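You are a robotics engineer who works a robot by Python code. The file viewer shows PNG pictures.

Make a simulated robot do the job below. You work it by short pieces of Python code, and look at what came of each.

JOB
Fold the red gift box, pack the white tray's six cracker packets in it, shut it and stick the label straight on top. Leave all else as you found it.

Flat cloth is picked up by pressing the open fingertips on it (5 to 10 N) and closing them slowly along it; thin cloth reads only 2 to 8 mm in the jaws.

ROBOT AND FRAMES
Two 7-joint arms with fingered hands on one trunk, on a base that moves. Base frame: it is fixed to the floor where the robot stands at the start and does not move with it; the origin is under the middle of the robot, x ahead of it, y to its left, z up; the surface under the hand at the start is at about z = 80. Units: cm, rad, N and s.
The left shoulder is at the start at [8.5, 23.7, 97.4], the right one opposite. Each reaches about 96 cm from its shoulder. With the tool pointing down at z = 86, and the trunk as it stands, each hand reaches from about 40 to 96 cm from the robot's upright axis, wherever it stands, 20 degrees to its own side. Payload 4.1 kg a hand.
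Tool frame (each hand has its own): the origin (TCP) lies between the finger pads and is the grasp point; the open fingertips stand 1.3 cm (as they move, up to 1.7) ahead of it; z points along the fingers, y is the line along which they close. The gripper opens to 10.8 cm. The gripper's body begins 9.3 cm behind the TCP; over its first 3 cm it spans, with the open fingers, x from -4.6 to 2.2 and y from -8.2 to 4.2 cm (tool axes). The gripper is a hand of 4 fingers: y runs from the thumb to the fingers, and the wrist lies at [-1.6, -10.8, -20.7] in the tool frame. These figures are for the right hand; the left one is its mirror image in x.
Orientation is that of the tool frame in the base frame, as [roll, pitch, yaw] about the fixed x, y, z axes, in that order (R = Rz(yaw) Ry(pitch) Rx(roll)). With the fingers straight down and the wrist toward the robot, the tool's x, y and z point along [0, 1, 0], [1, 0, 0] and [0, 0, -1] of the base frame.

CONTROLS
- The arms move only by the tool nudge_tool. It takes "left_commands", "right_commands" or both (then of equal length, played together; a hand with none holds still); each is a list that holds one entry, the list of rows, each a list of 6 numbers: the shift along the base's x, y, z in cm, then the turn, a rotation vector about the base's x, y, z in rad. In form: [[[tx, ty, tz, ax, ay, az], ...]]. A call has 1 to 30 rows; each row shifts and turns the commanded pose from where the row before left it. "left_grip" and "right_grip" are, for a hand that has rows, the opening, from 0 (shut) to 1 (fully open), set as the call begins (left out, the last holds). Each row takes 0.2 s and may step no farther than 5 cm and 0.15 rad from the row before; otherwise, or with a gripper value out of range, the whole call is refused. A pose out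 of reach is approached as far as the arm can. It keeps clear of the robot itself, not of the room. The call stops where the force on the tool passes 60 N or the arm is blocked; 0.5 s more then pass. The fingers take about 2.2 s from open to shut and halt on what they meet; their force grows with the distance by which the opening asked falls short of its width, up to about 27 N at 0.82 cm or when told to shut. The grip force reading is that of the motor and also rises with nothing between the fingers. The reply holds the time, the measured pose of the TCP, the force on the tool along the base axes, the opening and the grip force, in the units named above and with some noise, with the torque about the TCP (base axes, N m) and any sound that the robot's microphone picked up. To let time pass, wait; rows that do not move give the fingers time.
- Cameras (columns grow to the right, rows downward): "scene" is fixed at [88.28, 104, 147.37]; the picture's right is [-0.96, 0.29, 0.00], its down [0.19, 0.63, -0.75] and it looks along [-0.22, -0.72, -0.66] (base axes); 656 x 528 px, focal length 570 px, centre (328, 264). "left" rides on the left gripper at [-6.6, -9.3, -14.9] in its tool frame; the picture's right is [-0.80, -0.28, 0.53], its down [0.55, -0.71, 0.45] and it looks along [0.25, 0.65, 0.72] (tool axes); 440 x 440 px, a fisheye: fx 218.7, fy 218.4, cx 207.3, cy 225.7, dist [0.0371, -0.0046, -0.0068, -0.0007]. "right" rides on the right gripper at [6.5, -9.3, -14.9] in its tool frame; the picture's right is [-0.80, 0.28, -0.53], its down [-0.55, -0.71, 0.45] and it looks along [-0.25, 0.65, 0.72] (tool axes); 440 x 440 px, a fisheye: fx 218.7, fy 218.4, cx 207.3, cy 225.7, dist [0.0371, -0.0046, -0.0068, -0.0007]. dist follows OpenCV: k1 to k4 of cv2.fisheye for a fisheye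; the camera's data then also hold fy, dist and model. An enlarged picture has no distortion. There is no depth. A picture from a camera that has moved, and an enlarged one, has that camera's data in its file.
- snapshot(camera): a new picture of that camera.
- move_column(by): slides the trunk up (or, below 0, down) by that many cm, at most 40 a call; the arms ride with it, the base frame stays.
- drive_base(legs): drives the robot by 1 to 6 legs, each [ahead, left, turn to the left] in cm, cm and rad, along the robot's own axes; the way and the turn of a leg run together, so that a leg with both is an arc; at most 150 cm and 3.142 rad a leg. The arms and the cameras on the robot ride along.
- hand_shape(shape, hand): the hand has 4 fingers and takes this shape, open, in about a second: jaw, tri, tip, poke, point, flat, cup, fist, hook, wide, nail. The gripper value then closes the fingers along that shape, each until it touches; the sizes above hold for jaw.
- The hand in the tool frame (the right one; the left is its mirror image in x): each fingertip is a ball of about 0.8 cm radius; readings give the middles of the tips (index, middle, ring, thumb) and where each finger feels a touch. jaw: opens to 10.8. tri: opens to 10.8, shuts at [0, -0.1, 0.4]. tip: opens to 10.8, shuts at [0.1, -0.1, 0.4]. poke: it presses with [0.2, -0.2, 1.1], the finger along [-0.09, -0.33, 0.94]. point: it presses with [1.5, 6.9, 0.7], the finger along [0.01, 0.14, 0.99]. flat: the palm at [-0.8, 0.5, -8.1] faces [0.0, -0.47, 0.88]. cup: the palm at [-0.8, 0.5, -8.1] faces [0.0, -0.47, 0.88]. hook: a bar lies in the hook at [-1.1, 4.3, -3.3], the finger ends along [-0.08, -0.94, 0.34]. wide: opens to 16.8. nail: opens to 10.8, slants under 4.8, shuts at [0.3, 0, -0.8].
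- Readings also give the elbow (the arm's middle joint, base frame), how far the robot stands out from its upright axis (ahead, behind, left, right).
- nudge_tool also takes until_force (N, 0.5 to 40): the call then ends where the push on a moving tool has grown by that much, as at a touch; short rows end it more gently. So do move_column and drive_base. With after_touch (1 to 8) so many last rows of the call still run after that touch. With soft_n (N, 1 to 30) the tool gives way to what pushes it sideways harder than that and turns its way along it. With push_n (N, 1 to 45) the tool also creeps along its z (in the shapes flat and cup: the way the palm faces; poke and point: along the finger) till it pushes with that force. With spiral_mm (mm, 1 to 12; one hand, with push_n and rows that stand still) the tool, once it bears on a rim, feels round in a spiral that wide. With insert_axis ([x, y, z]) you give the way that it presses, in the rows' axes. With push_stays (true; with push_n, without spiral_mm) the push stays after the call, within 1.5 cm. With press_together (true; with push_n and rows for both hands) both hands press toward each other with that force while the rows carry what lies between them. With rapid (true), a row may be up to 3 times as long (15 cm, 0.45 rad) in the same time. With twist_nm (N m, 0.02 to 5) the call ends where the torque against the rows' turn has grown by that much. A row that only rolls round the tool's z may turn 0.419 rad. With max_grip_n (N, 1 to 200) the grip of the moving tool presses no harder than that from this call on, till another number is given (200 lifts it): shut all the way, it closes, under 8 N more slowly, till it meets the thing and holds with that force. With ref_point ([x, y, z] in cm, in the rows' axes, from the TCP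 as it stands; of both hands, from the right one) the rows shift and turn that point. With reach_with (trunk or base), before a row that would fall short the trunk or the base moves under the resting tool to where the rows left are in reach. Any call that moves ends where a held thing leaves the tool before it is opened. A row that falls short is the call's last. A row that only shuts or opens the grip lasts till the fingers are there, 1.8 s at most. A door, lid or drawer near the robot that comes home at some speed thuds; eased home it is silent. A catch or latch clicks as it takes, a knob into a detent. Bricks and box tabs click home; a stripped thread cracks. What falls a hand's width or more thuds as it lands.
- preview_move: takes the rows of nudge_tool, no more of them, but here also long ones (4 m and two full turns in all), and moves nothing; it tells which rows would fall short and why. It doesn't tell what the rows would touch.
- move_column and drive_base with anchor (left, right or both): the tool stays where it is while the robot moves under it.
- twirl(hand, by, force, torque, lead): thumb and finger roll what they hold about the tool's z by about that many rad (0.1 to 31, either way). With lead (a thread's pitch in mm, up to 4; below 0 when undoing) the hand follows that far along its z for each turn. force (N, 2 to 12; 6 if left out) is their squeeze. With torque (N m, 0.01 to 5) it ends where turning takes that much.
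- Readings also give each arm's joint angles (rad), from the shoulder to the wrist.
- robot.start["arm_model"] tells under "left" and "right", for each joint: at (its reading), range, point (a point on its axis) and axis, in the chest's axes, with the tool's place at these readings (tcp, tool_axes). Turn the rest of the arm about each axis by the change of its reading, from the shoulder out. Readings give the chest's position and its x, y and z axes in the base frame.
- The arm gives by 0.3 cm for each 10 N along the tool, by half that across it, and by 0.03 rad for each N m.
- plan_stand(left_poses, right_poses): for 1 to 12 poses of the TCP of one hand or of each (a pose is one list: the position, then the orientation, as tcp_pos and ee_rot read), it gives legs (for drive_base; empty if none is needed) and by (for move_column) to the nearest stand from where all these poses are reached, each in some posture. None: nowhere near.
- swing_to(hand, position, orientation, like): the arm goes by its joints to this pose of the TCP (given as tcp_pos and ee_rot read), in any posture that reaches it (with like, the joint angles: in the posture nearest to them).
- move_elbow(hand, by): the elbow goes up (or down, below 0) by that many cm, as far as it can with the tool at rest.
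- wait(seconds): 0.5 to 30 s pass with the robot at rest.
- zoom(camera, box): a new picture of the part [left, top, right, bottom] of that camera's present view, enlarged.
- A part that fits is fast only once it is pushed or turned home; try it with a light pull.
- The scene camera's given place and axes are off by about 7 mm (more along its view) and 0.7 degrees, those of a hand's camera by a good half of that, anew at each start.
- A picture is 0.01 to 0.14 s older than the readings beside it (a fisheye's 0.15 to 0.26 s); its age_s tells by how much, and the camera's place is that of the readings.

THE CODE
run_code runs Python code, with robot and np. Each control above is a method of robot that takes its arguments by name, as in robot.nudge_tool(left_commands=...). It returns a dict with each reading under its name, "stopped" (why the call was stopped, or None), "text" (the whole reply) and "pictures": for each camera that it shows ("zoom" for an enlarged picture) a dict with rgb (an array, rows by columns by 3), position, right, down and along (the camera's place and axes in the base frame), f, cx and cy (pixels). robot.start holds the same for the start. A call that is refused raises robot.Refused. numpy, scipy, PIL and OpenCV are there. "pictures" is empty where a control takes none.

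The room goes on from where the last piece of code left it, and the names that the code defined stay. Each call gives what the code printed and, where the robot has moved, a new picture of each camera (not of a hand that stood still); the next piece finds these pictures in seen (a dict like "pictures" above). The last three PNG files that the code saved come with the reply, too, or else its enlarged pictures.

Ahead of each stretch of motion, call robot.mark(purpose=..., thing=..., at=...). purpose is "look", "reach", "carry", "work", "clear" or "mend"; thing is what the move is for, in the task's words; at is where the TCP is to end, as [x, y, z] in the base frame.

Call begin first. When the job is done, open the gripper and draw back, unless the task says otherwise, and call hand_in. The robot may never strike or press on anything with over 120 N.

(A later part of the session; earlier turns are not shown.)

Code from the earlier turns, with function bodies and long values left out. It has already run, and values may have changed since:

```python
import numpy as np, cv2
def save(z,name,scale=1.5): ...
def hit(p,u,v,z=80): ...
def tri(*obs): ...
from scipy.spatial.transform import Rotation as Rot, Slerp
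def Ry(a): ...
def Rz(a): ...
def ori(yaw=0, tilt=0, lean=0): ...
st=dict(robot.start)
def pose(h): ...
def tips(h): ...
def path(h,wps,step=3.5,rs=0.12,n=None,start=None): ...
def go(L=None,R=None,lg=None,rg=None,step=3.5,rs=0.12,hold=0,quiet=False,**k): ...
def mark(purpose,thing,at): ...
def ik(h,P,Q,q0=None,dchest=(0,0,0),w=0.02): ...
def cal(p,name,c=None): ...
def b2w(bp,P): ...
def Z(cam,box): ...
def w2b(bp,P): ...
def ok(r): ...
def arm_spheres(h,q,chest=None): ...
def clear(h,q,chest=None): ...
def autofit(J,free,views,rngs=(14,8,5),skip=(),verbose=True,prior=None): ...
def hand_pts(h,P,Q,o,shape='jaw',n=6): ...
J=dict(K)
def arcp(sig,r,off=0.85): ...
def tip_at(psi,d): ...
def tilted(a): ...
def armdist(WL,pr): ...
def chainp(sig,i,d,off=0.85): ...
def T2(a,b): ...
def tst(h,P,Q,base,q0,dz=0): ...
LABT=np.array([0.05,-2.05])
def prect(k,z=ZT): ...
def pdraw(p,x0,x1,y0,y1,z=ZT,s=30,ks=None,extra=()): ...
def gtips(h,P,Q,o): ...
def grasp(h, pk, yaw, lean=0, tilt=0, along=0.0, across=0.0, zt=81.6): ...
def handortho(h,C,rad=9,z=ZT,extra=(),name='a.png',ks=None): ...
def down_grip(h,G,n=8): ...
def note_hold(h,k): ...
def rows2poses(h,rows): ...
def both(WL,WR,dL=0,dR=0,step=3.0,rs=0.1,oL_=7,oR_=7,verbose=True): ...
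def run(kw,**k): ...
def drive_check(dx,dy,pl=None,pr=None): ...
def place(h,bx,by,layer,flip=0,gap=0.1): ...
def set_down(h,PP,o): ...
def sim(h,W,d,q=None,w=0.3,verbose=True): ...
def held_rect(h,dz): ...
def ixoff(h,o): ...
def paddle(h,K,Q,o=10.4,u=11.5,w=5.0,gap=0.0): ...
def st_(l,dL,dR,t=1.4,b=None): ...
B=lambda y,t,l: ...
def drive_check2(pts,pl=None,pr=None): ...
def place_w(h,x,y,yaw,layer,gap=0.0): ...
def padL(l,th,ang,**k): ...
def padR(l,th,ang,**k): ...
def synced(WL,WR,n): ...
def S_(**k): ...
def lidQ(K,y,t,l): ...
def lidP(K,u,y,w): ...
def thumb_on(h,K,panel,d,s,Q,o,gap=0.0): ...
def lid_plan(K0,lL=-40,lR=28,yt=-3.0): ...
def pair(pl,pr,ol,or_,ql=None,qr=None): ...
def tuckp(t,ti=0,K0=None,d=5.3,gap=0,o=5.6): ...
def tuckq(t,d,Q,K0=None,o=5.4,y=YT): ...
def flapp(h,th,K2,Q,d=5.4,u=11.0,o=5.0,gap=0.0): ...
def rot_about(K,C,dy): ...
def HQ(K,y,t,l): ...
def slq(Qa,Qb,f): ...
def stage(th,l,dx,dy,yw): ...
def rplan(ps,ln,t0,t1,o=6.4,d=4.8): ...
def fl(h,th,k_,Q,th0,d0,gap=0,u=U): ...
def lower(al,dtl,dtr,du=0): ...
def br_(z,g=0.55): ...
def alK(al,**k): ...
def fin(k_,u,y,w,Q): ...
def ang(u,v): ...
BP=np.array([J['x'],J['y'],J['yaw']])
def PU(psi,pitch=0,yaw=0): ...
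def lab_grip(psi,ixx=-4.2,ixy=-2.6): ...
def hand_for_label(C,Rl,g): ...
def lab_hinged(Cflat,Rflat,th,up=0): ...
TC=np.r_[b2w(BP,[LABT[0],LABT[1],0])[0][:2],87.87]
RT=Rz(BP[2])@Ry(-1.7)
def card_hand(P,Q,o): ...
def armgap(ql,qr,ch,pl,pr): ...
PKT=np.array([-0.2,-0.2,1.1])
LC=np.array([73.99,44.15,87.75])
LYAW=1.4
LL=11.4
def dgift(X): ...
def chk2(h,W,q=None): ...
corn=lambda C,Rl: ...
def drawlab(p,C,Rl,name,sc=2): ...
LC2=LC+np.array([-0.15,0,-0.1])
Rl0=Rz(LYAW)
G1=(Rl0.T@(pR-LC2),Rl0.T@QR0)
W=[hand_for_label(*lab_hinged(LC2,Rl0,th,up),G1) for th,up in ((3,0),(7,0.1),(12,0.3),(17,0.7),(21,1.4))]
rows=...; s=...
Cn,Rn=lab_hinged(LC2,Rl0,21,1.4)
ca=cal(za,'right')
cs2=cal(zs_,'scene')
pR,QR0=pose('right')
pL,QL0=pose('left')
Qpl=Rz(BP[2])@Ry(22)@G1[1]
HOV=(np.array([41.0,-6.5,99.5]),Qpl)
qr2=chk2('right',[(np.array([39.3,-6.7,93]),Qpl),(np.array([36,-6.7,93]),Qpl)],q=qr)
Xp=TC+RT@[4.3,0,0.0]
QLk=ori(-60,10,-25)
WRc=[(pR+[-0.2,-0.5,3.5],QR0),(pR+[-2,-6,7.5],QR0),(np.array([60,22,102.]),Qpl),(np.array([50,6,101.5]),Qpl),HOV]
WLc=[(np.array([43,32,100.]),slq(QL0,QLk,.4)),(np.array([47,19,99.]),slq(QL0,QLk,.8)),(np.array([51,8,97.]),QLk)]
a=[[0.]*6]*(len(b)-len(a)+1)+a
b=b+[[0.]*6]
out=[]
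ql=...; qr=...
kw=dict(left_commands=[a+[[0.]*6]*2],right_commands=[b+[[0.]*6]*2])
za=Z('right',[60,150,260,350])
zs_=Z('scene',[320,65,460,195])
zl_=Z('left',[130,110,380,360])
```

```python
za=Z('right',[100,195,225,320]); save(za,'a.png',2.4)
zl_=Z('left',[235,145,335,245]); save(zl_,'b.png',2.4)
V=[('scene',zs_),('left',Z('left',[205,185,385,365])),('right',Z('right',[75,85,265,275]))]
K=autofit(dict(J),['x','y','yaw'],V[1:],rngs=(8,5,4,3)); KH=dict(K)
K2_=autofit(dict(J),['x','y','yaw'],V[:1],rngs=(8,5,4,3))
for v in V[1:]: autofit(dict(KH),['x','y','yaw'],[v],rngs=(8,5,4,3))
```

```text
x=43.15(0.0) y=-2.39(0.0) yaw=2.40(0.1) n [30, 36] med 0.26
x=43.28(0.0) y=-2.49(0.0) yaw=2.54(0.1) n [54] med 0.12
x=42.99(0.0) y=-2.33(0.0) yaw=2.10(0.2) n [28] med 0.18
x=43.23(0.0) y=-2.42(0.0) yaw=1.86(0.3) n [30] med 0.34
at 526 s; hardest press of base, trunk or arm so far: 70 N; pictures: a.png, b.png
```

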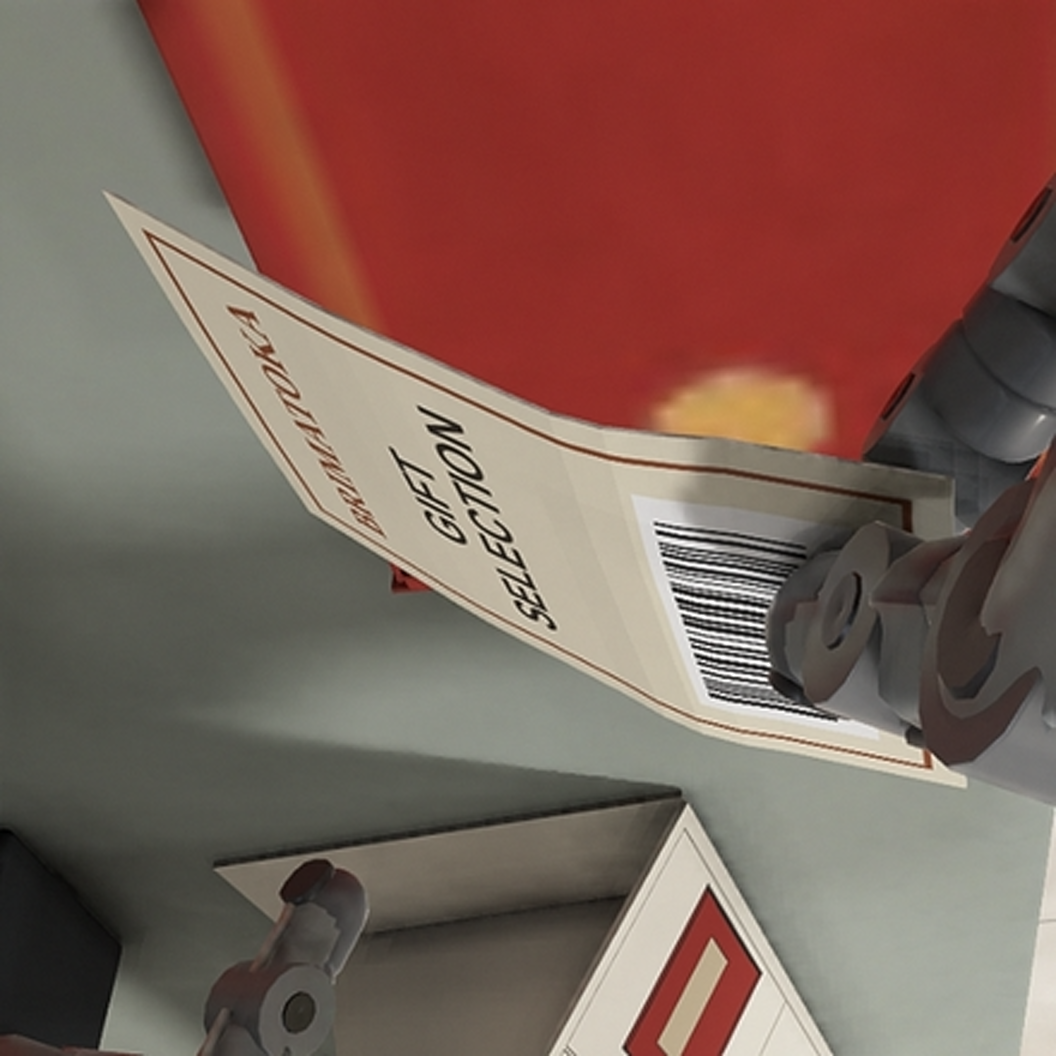

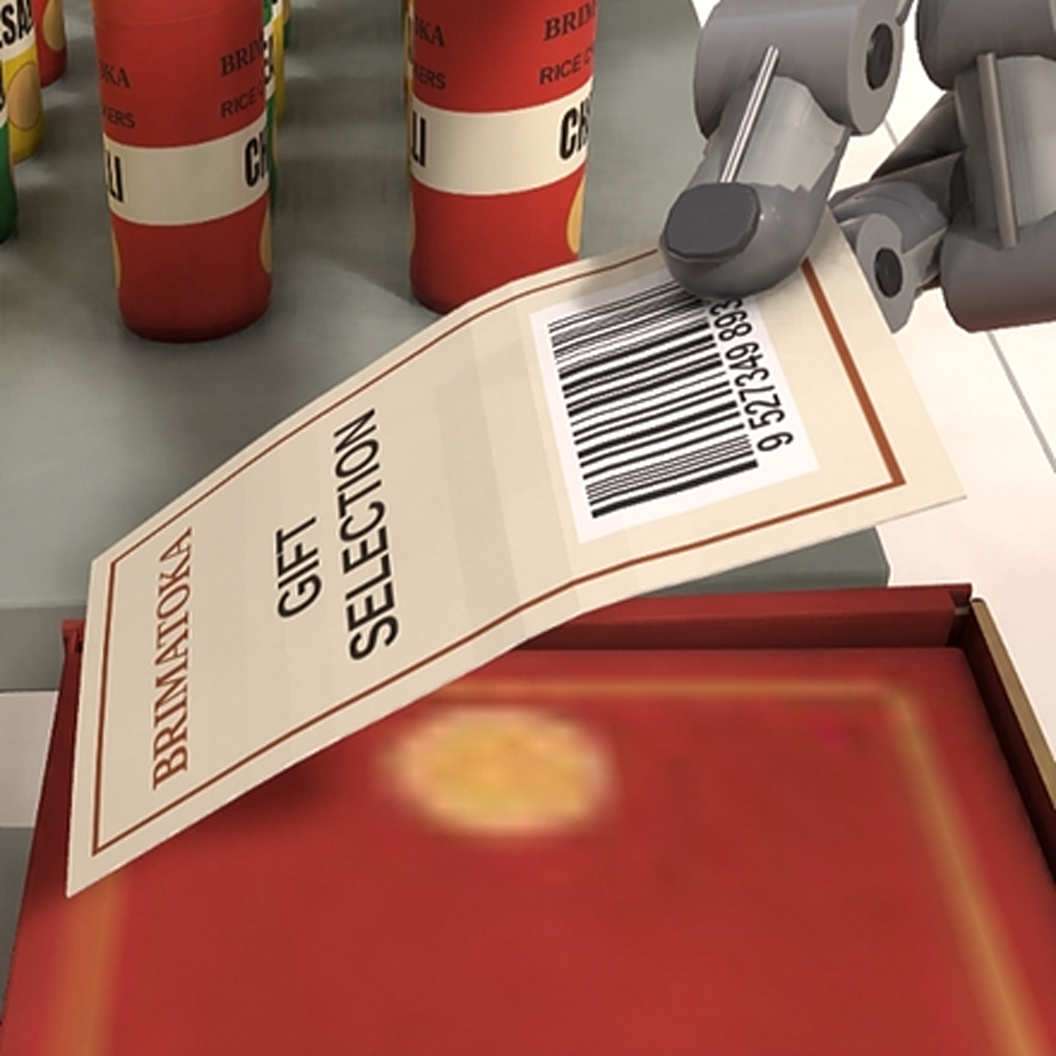

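```python
ca=cal(za,'right'); cl_=cal(zl_,'left'); s=2.4; LP_={}
BP=np.array([43.13,-2.39,2.35])
for nm,a_,b_ in (('farR',(93,561),(102,190)),('farL',(68,897),(310,513)),('nearL',(967,496),(966,787)),('nearR',(828,205),(951,476)),('bfR',(110,565),(145,230)),('bfL',(93,856),(325,509)),('bnL',(906,484),(932,769)),('bcR',(531,315),(631,493)),('bcL',(581,544),(698,705))):
    X,e=tri((cl_,(a_[0]+.5)/s-.5,(a_[1]+.5)/s-.5),(ca,(b_[0]+.5)/s-.5,(b_[1]+.5)/s-.5)); LP_[nm]=X; print(nm,X.round(2),w2b(BP,X)[0].round(2),e)
def angs(v): v=Rz(-BP[2])@v; return np.degrees(np.arctan2(-v[0],v[1])).round(1),np.degrees(np.arcsin(v[2]/np.linalg.norm(v))).round(1),np.linalg.norm(v).round(2)
for a_,b_ in (('farL','farR'),('nearL','nearR'),('bfL','bfR'),('bcL','bcR')): print(a_,angs(LP_[a_]-LP_[b_]))
for a_,b_ in (('farL','nearL'),('farR','nearR'),('bfL','bnL')):
    v=Rz(-BP[2])@(LP_[a_]-LP_[b_]); print(a_,v.round(2),np.degrees(np.arctan2(v[1],v[0])).round(1))
```

```text
farR [50.09 -8.01 94.26] [ 6.73 -5.9  13.96] [0.11, 0.11]
farL [49.46 -0.34 93.82] [ 6.41  1.79 13.52] [0.12, 0.12]
nearL [39.64 -0.79 99.44] [-3.42  1.74 19.14] [0.07, 0.07]
nearR [40.1  -8.08 99.38] [-3.26 -5.56 19.08] [0.16, 0.16]
bfR [49.71 -7.51 94.49] [ 6.36 -5.38 14.19] [0.09, 0.09]
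bfL [49.11 -0.84 94.12] [ 6.04  1.31 13.82] [0.07, 0.07]
bnL [40.12 -1.22 99.35] [-2.96  1.29 19.05] [0.07, 0.07]
bcR [43.64 -7.1  98.61] [ 0.32 -4.72 18.31] [0.1, 0.1]
bcL [43.24 -1.72 98.4 ] [ 0.14  0.67 18.1 ] [0.11, 0.11]
farL (np.float64(2.4), np.float64(-3.3), np.float64(7.71))
nearL (np.float64(1.2), np.float64(0.5), np.float64(7.31))
bfL (np.float64(2.8), np.float64(-3.1), np.float64(6.71))
bcL (np.float64(1.9), np.float64(-2.3), np.float64(5.4))
farL [ 9.82  0.04 -5.63] 0.3
farR [ 9.99 -0.34 -5.12] -1.9
bfL [ 9.    0.01 -5.23] 0.1
at 526 s; hardest press of base, trunk or arm so far: 70 N; pictures: none, as the robot has not moved
```

```python
pR,QR0=pose('right')
farM=(LP_['farL']+LP_['farR'])/2; farH=QR0.T@(farM-pR)
xb=Rz(BP[2])[:,0]; yb=Rz(BP[2])[:,1]
Qc=Rz(-2.4)@Rot.from_rotvec(xb*np.radians(3.0)).as_matrix()@QR0
FT_=np.r_[b2w(BP,[LABT[0]+LL/2,LABT[1],0])[0][:2],88.03]
Pt=FT_-Qc@farH; print(FT_,Pt,w2b(BP,Pt))
mark('carry','label',Pt)
r=ok(go(R=[(Pt+[0,0,1.2],Qc)],step=1.3,rs=0.03,hold=3))
za=Z('right',[100,195,225,320]); save(za,'a.png',2.4)
zl_=Z('left',[235,175,345,285]); save(zl_,'b.png',2.4)
```

```text
[48.96 -4.2  88.03] [40.09 -6.41 93.43] [[-3.2  -3.89 13.13]]
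t 527.9 stopped: None
  right p [39.99, -6.42, 94.6] rot [-1.752, 0.338, -0.631] F [0.0, 0.4, -0.3] T [0.01, 0.03, 0.02] open 0.0 ff 9.7
  | left_mean force: [-0.31, -0.12, -0.12]
  | right_mean force: [-0.16, -0.17, -0.32]
  | right_touch: [[0.14, 0.16, 0.35], -, -, [0.13, 0.01, 0.34]]
  | right joints allow a turn about the tool's z of: [3.665, -4.363]
  | hardest press of base, trunk or arm so far: 70 N
  | stops so far: 1
at 528 s; hardest press of base, trunk or arm so far: 70 N; pictures: scene, right, a.png, b.png
```

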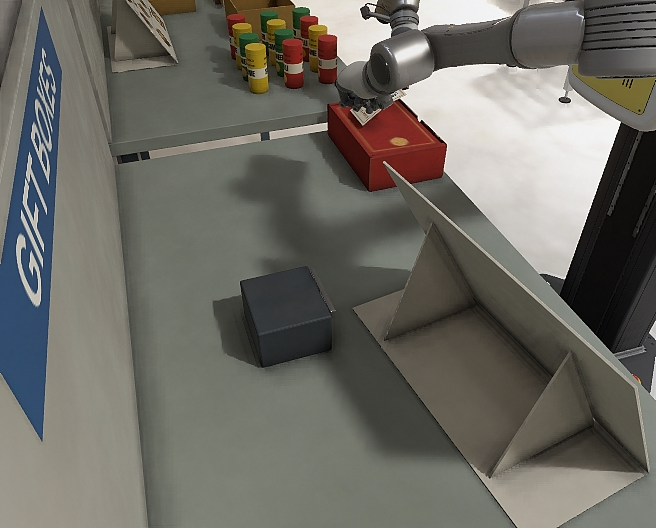

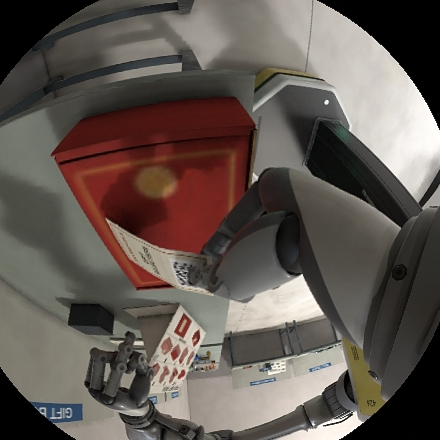

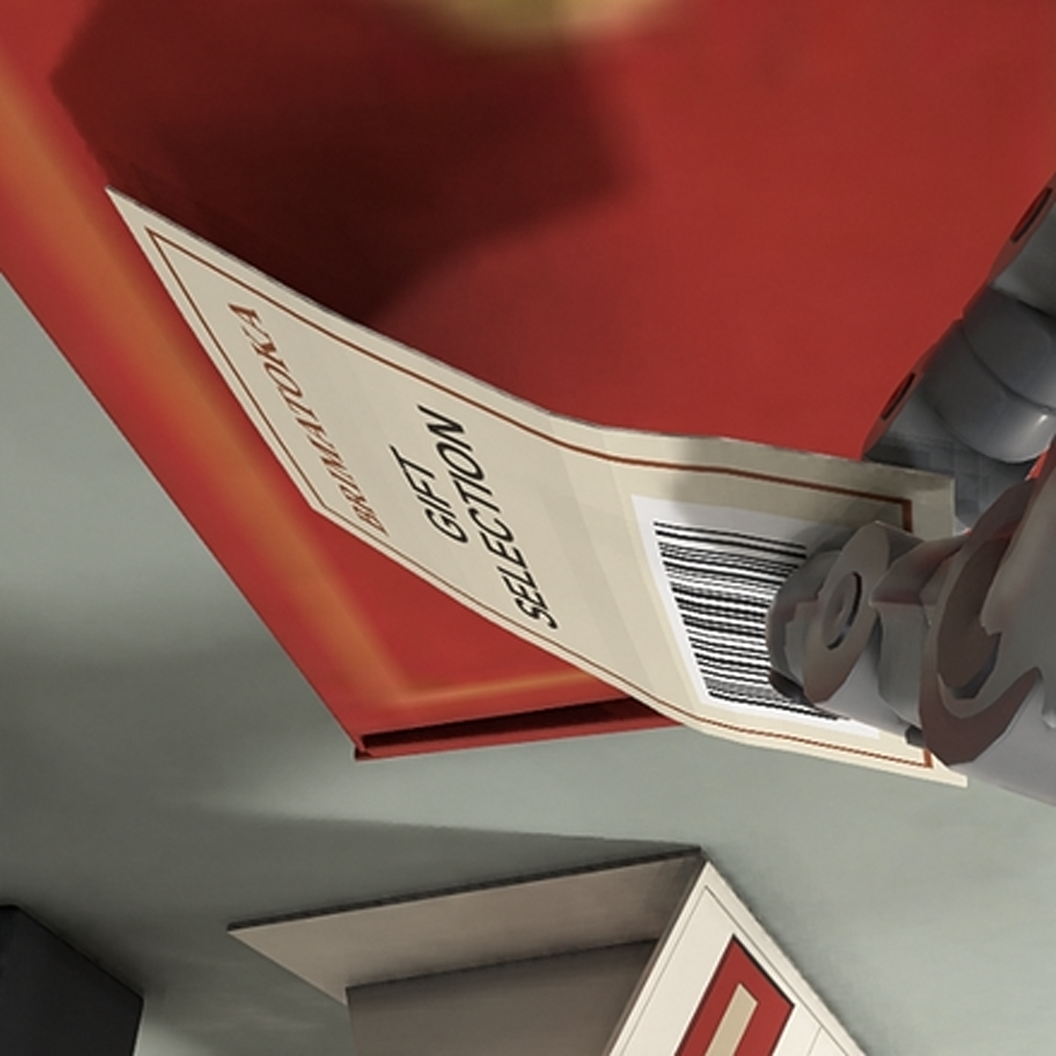

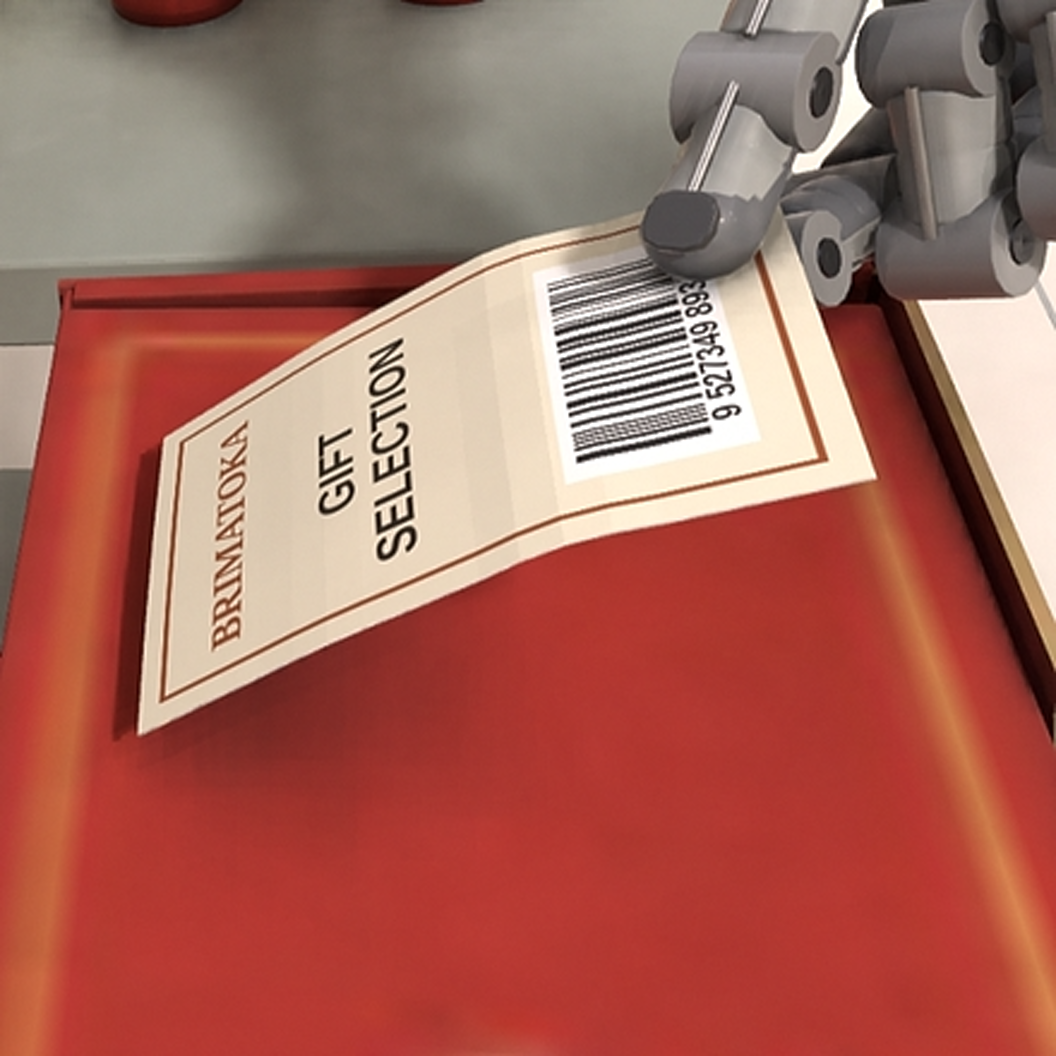

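```python
ca=cal(za,'right'); cl_=cal(zl_,'left'); s=2.4; LP_={}
for nm,a_,b_ in (('farR',(163,440),(105,186)),('farL',(138,735),(312,510)),('nearL',(877,478),(966,787)),('bfR',(180,441),(148,227)),('bfL',(160,701),(327,506)),('bnL',(828,460),(932,769)),('bcR',(532,272),(631,493)),('bcL',(567,483),(698,705))):
    X,e=tri((cl_,(a_[0]+.5)/s-.5,(a_[1]+.5)/s-.5),(ca,(b_[0]+.5)/s-.5,(b_[1]+.5)/s-.5)); LP_[nm]=X; print(nm,X.round(2),w2b(BP,X)[0].round(2),e)
for a_,b_ in (('farL','farR'),('bfL','bfR'),('bcL','bcR')): print(a_,angs(LP_[a_]-LP_[b_]))
# box landmarks by the same two cameras
zA=Z('right',[45,90,265,310]); zB=Z('left',[205,185,385,365]); save(zA,'a.png',2.4); save(zB,'b.png',2.4)
zs_=Z('scene',[335,85,420,150]); save(zs_,'c.png',1.6)
```

```text
farR [48.98 -8.1  89.18] [ 5.61 -5.95  8.88] [0.03, 0.03]
farL [48.62 -0.49 89.19] [5.57 1.67 8.89] [0.03, 0.03]
nearL [38.88 -0.86 94.82] [-4.19  1.71 14.52] [0.0, 0.0]
bfR [48.58 -7.67 89.52] [ 5.22 -5.5   9.22] [0.0, 0.0]
bfL [48.26 -1.   89.47] [5.18 1.18 9.17] [0.02, 0.02]
bnL [39.34 -1.32 94.72] [-3.74  1.22 14.42] [0.0, 0.0]
bcR [42.62 -7.22 93.68] [-0.71 -4.81 13.38] [0.01, 0.01]
bcL [42.42 -1.87 93.74] [-0.69  0.55 13.44] [0.03, 0.03]
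farL (np.float64(0.4), np.float64(0.0), np.float64(7.62))
bfL (np.float64(0.4), np.float64(-0.4), np.float64(6.68))
bcL (np.float64(-0.2), np.float64(0.6), np.float64(5.36))
at 528 s; hardest press of base, trunk or arm so far: 70 N; pictures: a.png, b.png, c.png
```

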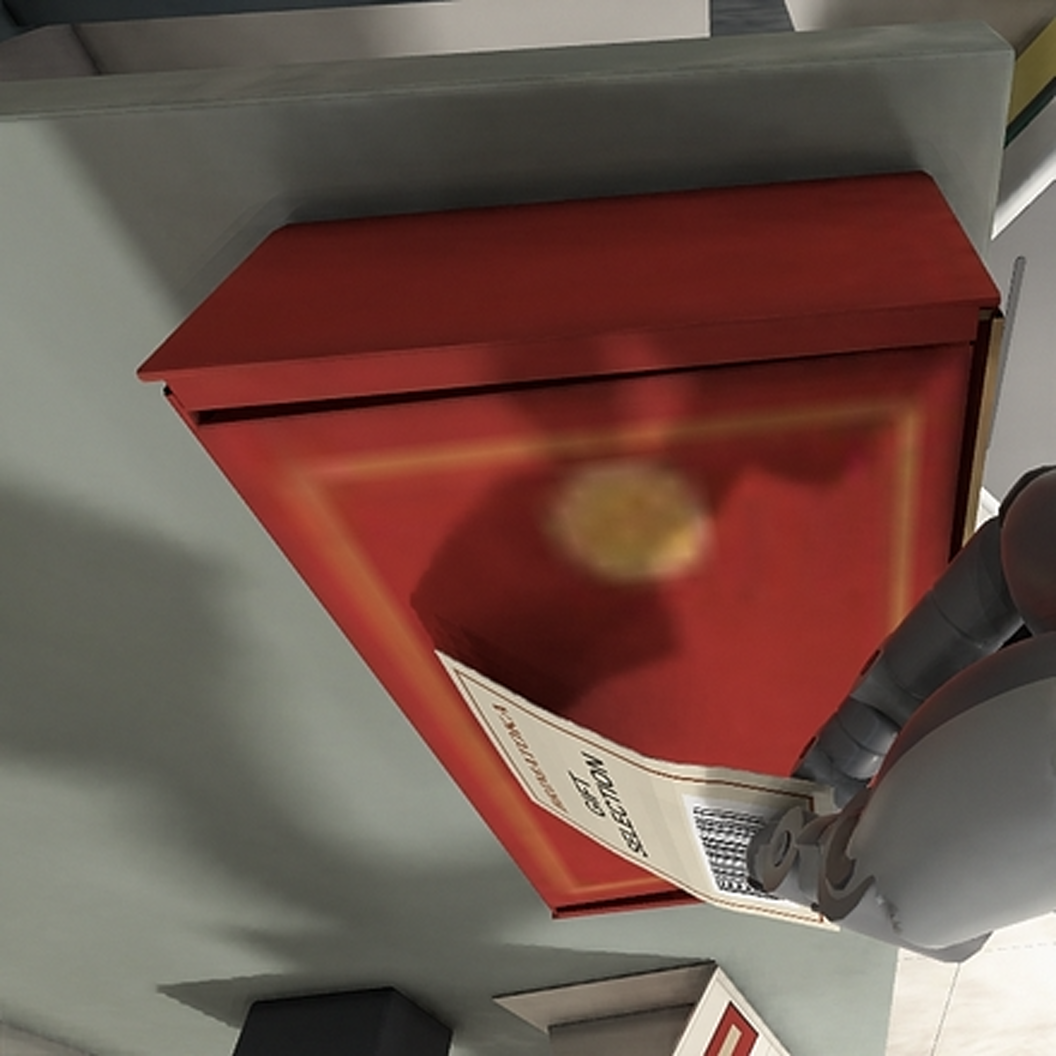

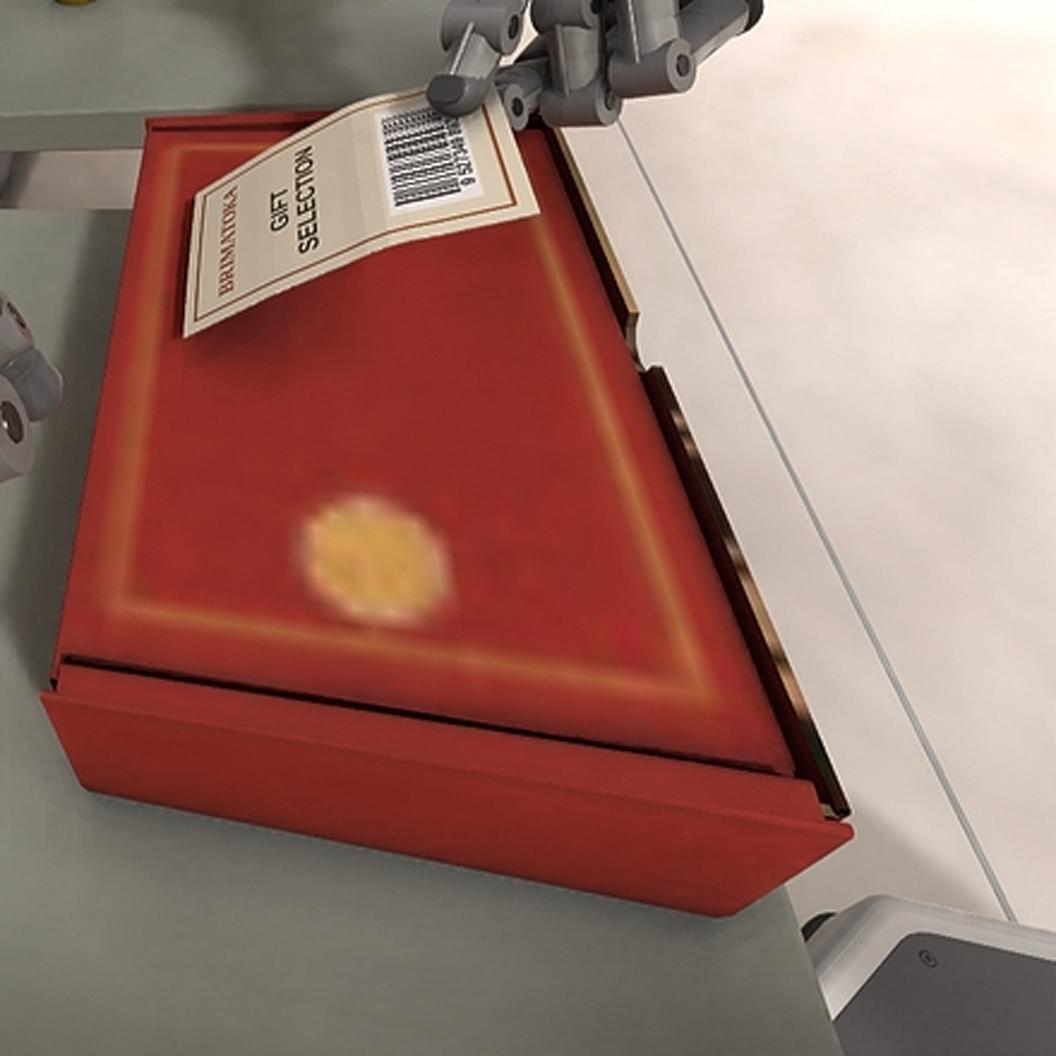

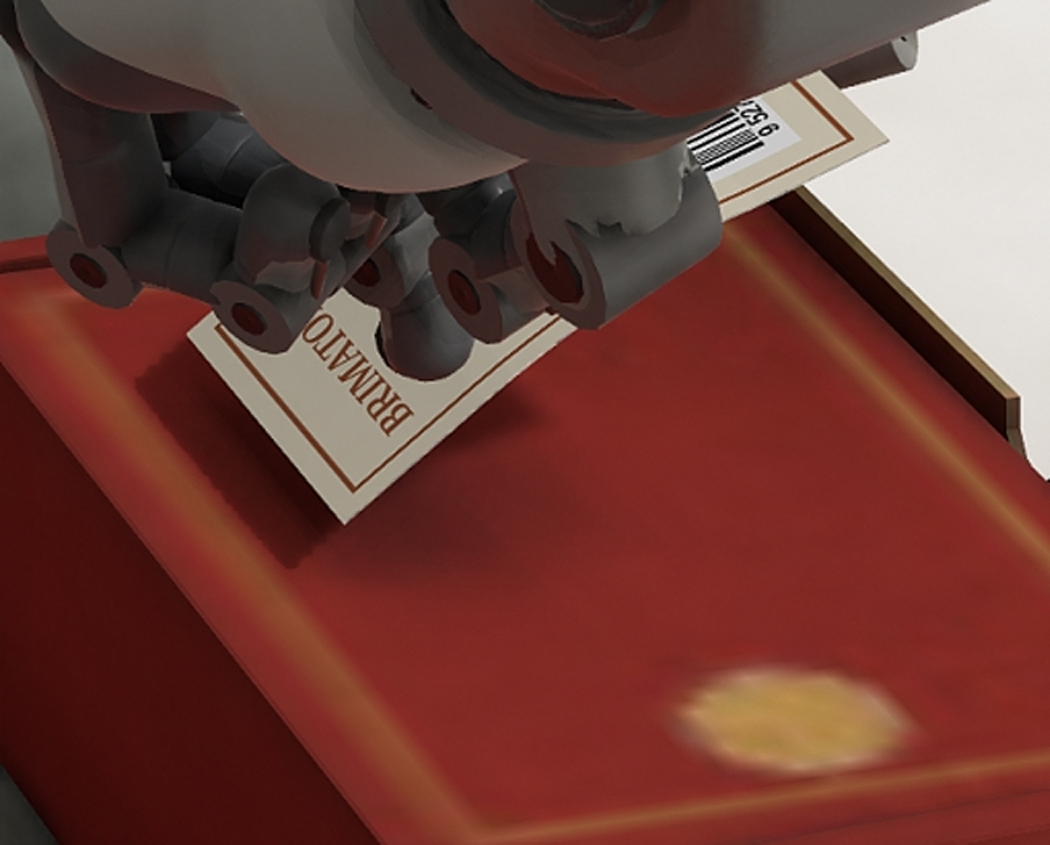

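```python
cA=cal(zA,'right'); cB=cal(zB,'left'); BX={}
for nm,a_,b_ in (('BR',(146,119),(137,375)),('BL',(42,691),(553,918)),('gBR',(176,152),(310,478)),('gBL',(120,606),(571,892))):
    X,e=tri((cB,(a_[0]+.5)/s-.5,(a_[1]+.5)/s-.5),(cA,(b_[0]+.5)/s-.5,(b_[1]+.5)/s-.5)); BX[nm]=X; print(nm,X.round(2),w2b(BP,X)[0].round(2),e)
print(angs(BX['BL']-BX['BR']),angs(BX['gBL']-BX['gBR']))
for nm,c_,(u,v),z in (('FL out',cB,(853,828),88.15),('gFL',cB,(703,693),87.68),('FR out',cA,(1001,303),88.15),('gFR',cA,(910,411),87.68)):
    print(nm,w2b(BP,hit(c_,u/s,v/s,z))[0].round(2))
```

```text
BR [ 52.21 -15.23  88.06] [  8.55 -13.2    7.76] [0.09, 0.09]
BL [51.09 11.04 88.12] [ 8.5  13.09  7.82] [0.02, 0.02]
gBR [ 50.37 -12.61  87.95] [  6.81 -10.51   7.65] [0.02, 0.02]
gBL [49.53  8.47 88.17] [ 6.84 10.59  7.87] [0.12, 0.12]
(np.float64(0.1), np.float64(0.1), np.float64(26.29)) (np.float64(-0.1), np.float64(0.6), np.float64(21.1))
FL out [-8.61 13.11  7.85]
gFL [-6.97 10.62  7.38]
FR out [ -8.6  -13.13   7.85]
gFR [ -6.94 -10.61   7.38]
at 528 s; hardest press of base, trunk or arm so far: 70 N; pictures: none, as the robot has not moved
```

```python
pR,QR0=pose('right'); farM=(LP_['farL']+LP_['farR'])/2; farH=QR0.T@(farM-pR)
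Qc=Rz(-0.3)@QR0; FT_=np.r_[b2w(BP,[5.68,LABT[1],0])[0][:2],88.03]; Pt=FT_-Qc@farH
W=[(Pt+[0,0,0.45],Qc),(Pt,Qc),(Pt-xb*0.25+[0,0,-0.45],Qc),(Pt-xb*0.52+[0,0,-0.95],Qc),(Pt-xb*0.74+[0,0,-1.45],Qc)]
rows=[]; s_=pose('right')
for w in W: rows+=path('right',[w],n=1,start=s_); s_=w
mark('carry','label',W[-1][0])
r=ok(run(dict(right_commands=[rows+[[0.]*6]*2])))
za=Z('right',[90,195,225,330]); save(za,'a.png',2.4)
zl_=Z('left',[235,185,345,295]); save(zl_,'b.png',2.4)
zs_=Z('scene',[335,85,420,150]); save(zs_,'c.png',1.6)
```

```text
t 529.8 stopped: None
  left p [50.94, 8.12, 97.04] rot [2.947, 0.427, 0.443] F [0.5, 0.0, 0.9] T [-0.02, 0.0, -0.03] open 0.0 ff 0.1
  right p [39.27, -6.3, 91.97] rot [-1.752, 0.338, -0.631] F [0.0, 0.3, 0.0] T [0.02, 0.02, -0.02] open 0.0 ff 10.5
  | left_mean force: [-0.02, 0.12, -0.48]
  | right_mean force: [-0.27, 0.04, -0.18]
  | right_touch: [[0.27, 0.12, 0.39], -, -, [0.2, -0.01, 0.37]]
  | right joints allow a turn about the tool's z of: [3.84, -0.524]
  | hardest press of base, trunk or arm so far: 70 N
  | stops so far: 1
at 530 s; hardest press of base, trunk or arm so far: 70 N; pictures: scene, right, a.png, b.png, c.png
```

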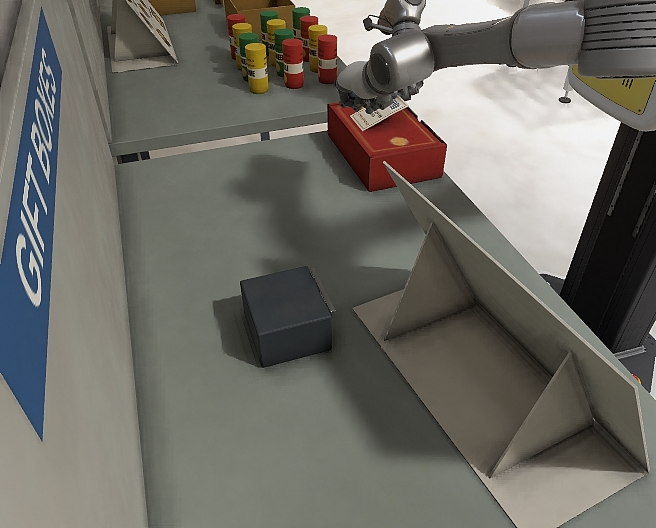

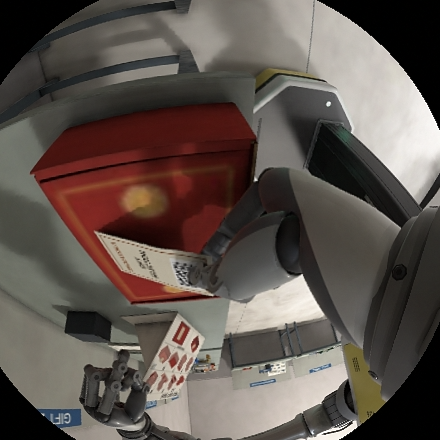

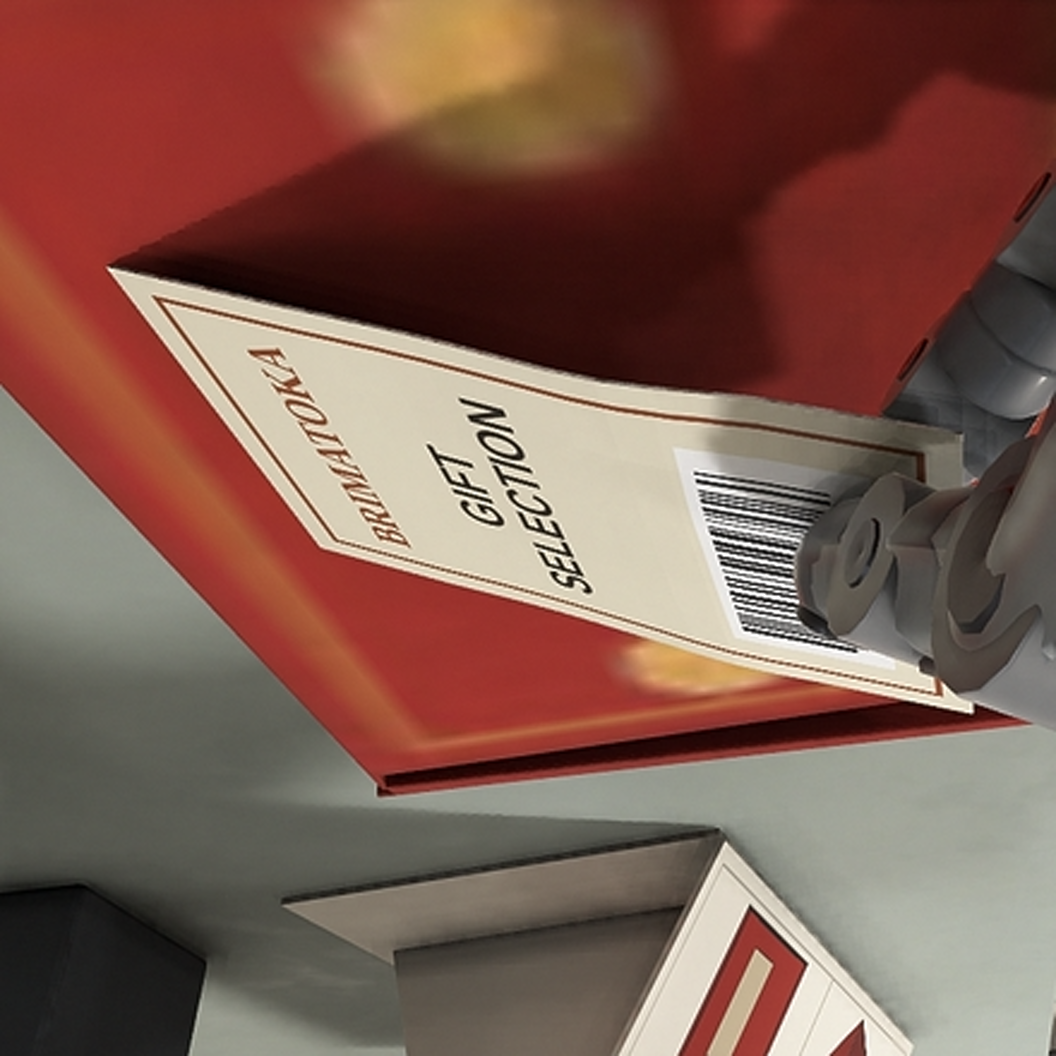

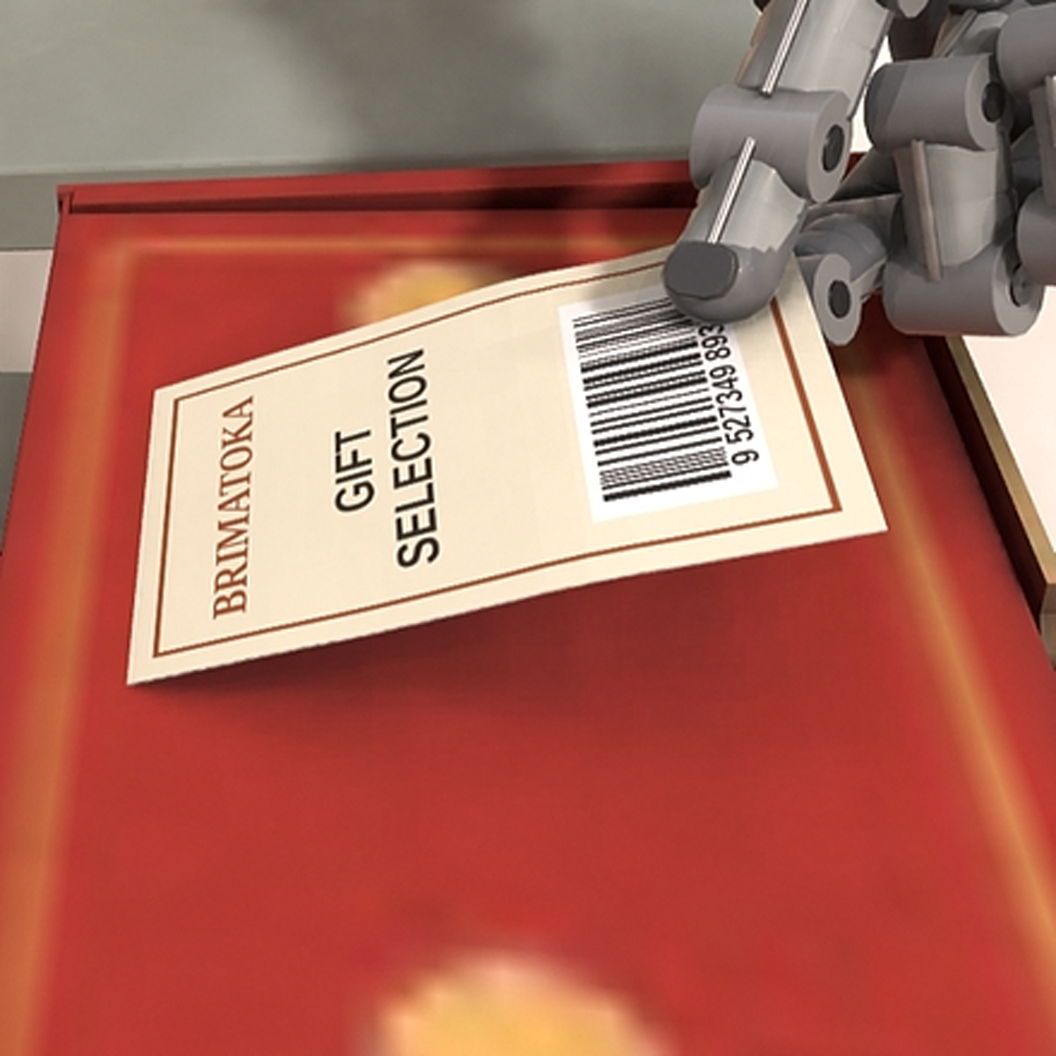

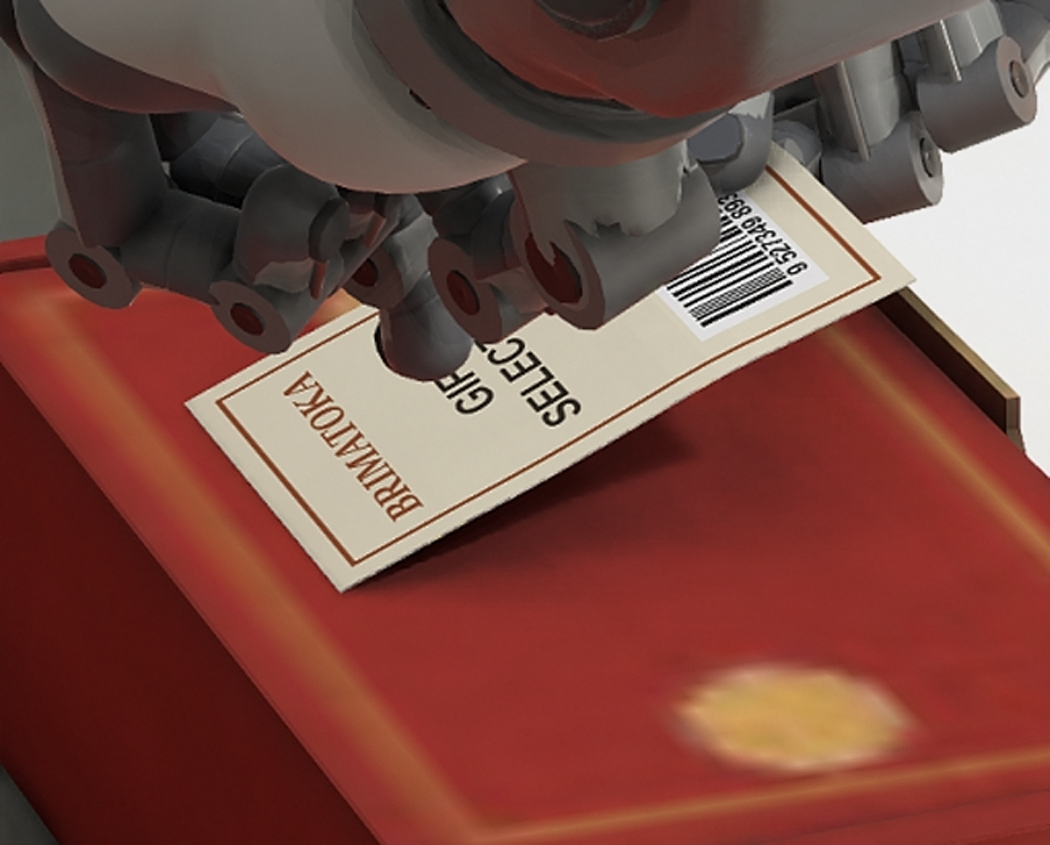

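```python
ca=cal(za,'right'); cl_=cal(zl_,'left'); s=2.4; LP_={}
for nm,a_,b_ in (('farR',(156,390),(106,266)),('farL',(128,684),(322,548)),('nearL',(887,530),(973,713)),('bfR',(174,400),(154,298)),('bfL',(153,657),(335,540))):
    X,e=tri((cl_,(a_[0]+.5)/s-.5,(a_[1]+.5)/s-.5),(ca,(b_[0]+.5)/s-.5,(b_[1]+.5)/s-.5)); LP_[nm]=X; print(nm,X.round(2),w2b(BP,X)[0].round(2),e)
print(angs(LP_['farL']-LP_['farR']),angs(LP_['bfL']-LP_['bfR']))
farM=(LP_['farL']+LP_['farR'])/2; TIPL=np.array(st['left_fingertips'][0]); print(TIPL)
pL,QL0=pose('left')
def lid_z(xbx): return 88.03+(xbx-5.7)*0.028
def ltip(xbx,ybx,h): return (np.r_[b2w(BP,[xbx,ybx,0])[0][:2],lid_z(xbx)+h]-QLk@TIPL,QLk)
WLp=[ltip(5.2,2.5,4.5),ltip(4.9,-1.7,2.3),ltip(4.8,-2.05,1.3)]
chk2('left',WLp+[ltip(-4.5,-2.05,0.6)])
ql,_,_=ik('left',*WLp[-1],w=0.3); print(armgap(ql,np.array(st['right_joint angles']),None,WLp[-1],pose('right')))
```

```text
farR [49.19 -7.87 88.12] [ 5.83 -5.72  7.82] [0.0, 0.0]
farL [48.86 -0.24 88.15] [5.81 1.91 7.85] [0.01, 0.01]
nearL [38.26 -0.71 92.24] [-4.8   1.88 11.94] [0.05, 0.05]
bfR [48.76 -7.36 88.3 ] [ 5.42 -5.2   8.  ] [0.02, 0.02]
bfL [48.47 -0.74 88.31] [5.4  1.43 8.01] [0.02, 0.02]
(np.float64(0.1), np.float64(0.3), np.float64(7.63)) (np.float64(0.1), np.float64(0.1), np.float64(6.63))
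[-0.22  0.09  0.31]
[48.4  0.6 92.7] err 0.0 [ 1.53  0.58 -1.58  1.85  1.33 -0.35  0.79] elb [ 41.  49. 118.] gift 9.5 {'tubes': 46.6, 'table': 17.8, 'card': 11.5}
[48.3 -3.6 90.5] err 0.0 [ 1.49  0.47 -1.57  1.75  1.25 -0.36  0.84] elb [ 42.  46. 115.] gift 7.3 {'tubes': 42.1, 'table': 15.6, 'card': 10.8}
[48.2 -4.  89.5] err 0.0 [ 1.48  0.45 -1.58  1.74  1.22 -0.36  0.85] elb [ 41.  45. 114.] gift 6.3 {'tubes': 41.6, 'table': 14.6, 'card': 10.5}
[38.9 -4.4 88.5] err 0.0 [ 1.27  0.43 -1.46  1.98  0.8  -0.61  1.13] elb [ 40.  47. 106.] gift 5.3 {'tubes': 41.1, 'table': 13.6, 'card': 9.8}
7.2
at 530 s; hardest press of base, trunk or arm so far: 70 N; pictures: none, as the robot has not moved
```

```python
mark('work','label',WLp[-1][0])
WLp[-1]=ltip(4.8,-1.95,1.3)
r=ok(go(L=WLp,step=2.0)); print(tips('left')[0],w2b(BP,tips('left')[0]))
a=[[0,0,-0.3,0,0,0]]*5; b=[[0,0,0.1,0,0,0]]*2+[[0.]*6]*3
r=run(dict(left_commands=[a],right_commands=[b],right_grip=1.3/10.8),until_force=4); print(w2b(BP,tips('left')[0]),st['left_fingertips'][0])
za=Z('right',[90,195,235,340]); save(za,'a.png',2.4)
zl_=Z('left',[170,190,370,390]); save(zl_,'b.png',2.4)
```

```text
t 531.9 stopped: None
  left p [47.97, -3.95, 89.6] rot [2.949, 0.43, 0.443] F [0.3, 0.5, 1.1] T [-0.01, 0.01, -0.02] open 0.0 ff 0.1
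  | right_touch: [[0.21, 0.13, 0.45], -, -, [0.13, -0.05, 0.25]]
  | left joints allow a turn about the tool's z of: [0.0, -0.349]
  | hardest press of base, trunk or arm so far: 70 N
  | stops so far: 1
[47.74 -4.22 89.43] [[ 4.54 -2.02  9.13]]
t 533.0 stopped: stopped in row 3 (left hand): the force on the tool changed by as much as was asked; the commanded pose now lies on the row's line, as far along as the tool got
  left p [48.21, -3.91, 89.21] rot [2.949, 0.43, 0.444] F [0.3, -0.2, 0.7] T [0.0, -0.02, -0.04] open 0.0 ff 0.1
  right p [39.33, -6.31, 92.08] rot [-1.752, 0.338, -0.631] F [1.0, 0.8, 0.6] T [0.01, -0.01, 0.01] open 1.58 ff 0.0
  | right_touch: [[0.2, 0.86, 0.25], -, -, -]
  | left joints allow a turn about the tool's z of: [0.0, -0.349]
  | right joints allow a turn about the tool's z of: [3.84, -4.189]
  | hardest press of base, trunk or arm so far: 70 N
  | stops so far: 1
  | stopped in row 3 (left hand): the force on the tool changed by as much as was asked; the commanded pose now lies on the row's line, as far along as the tool got
[[ 4.72 -1.92  8.77]] [-0.26, 0.01, 0.28]
at 533 s; hardest press of base, trunk or arm so far: 70 N; pictures: scene, right, left, a.png, b.png
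```

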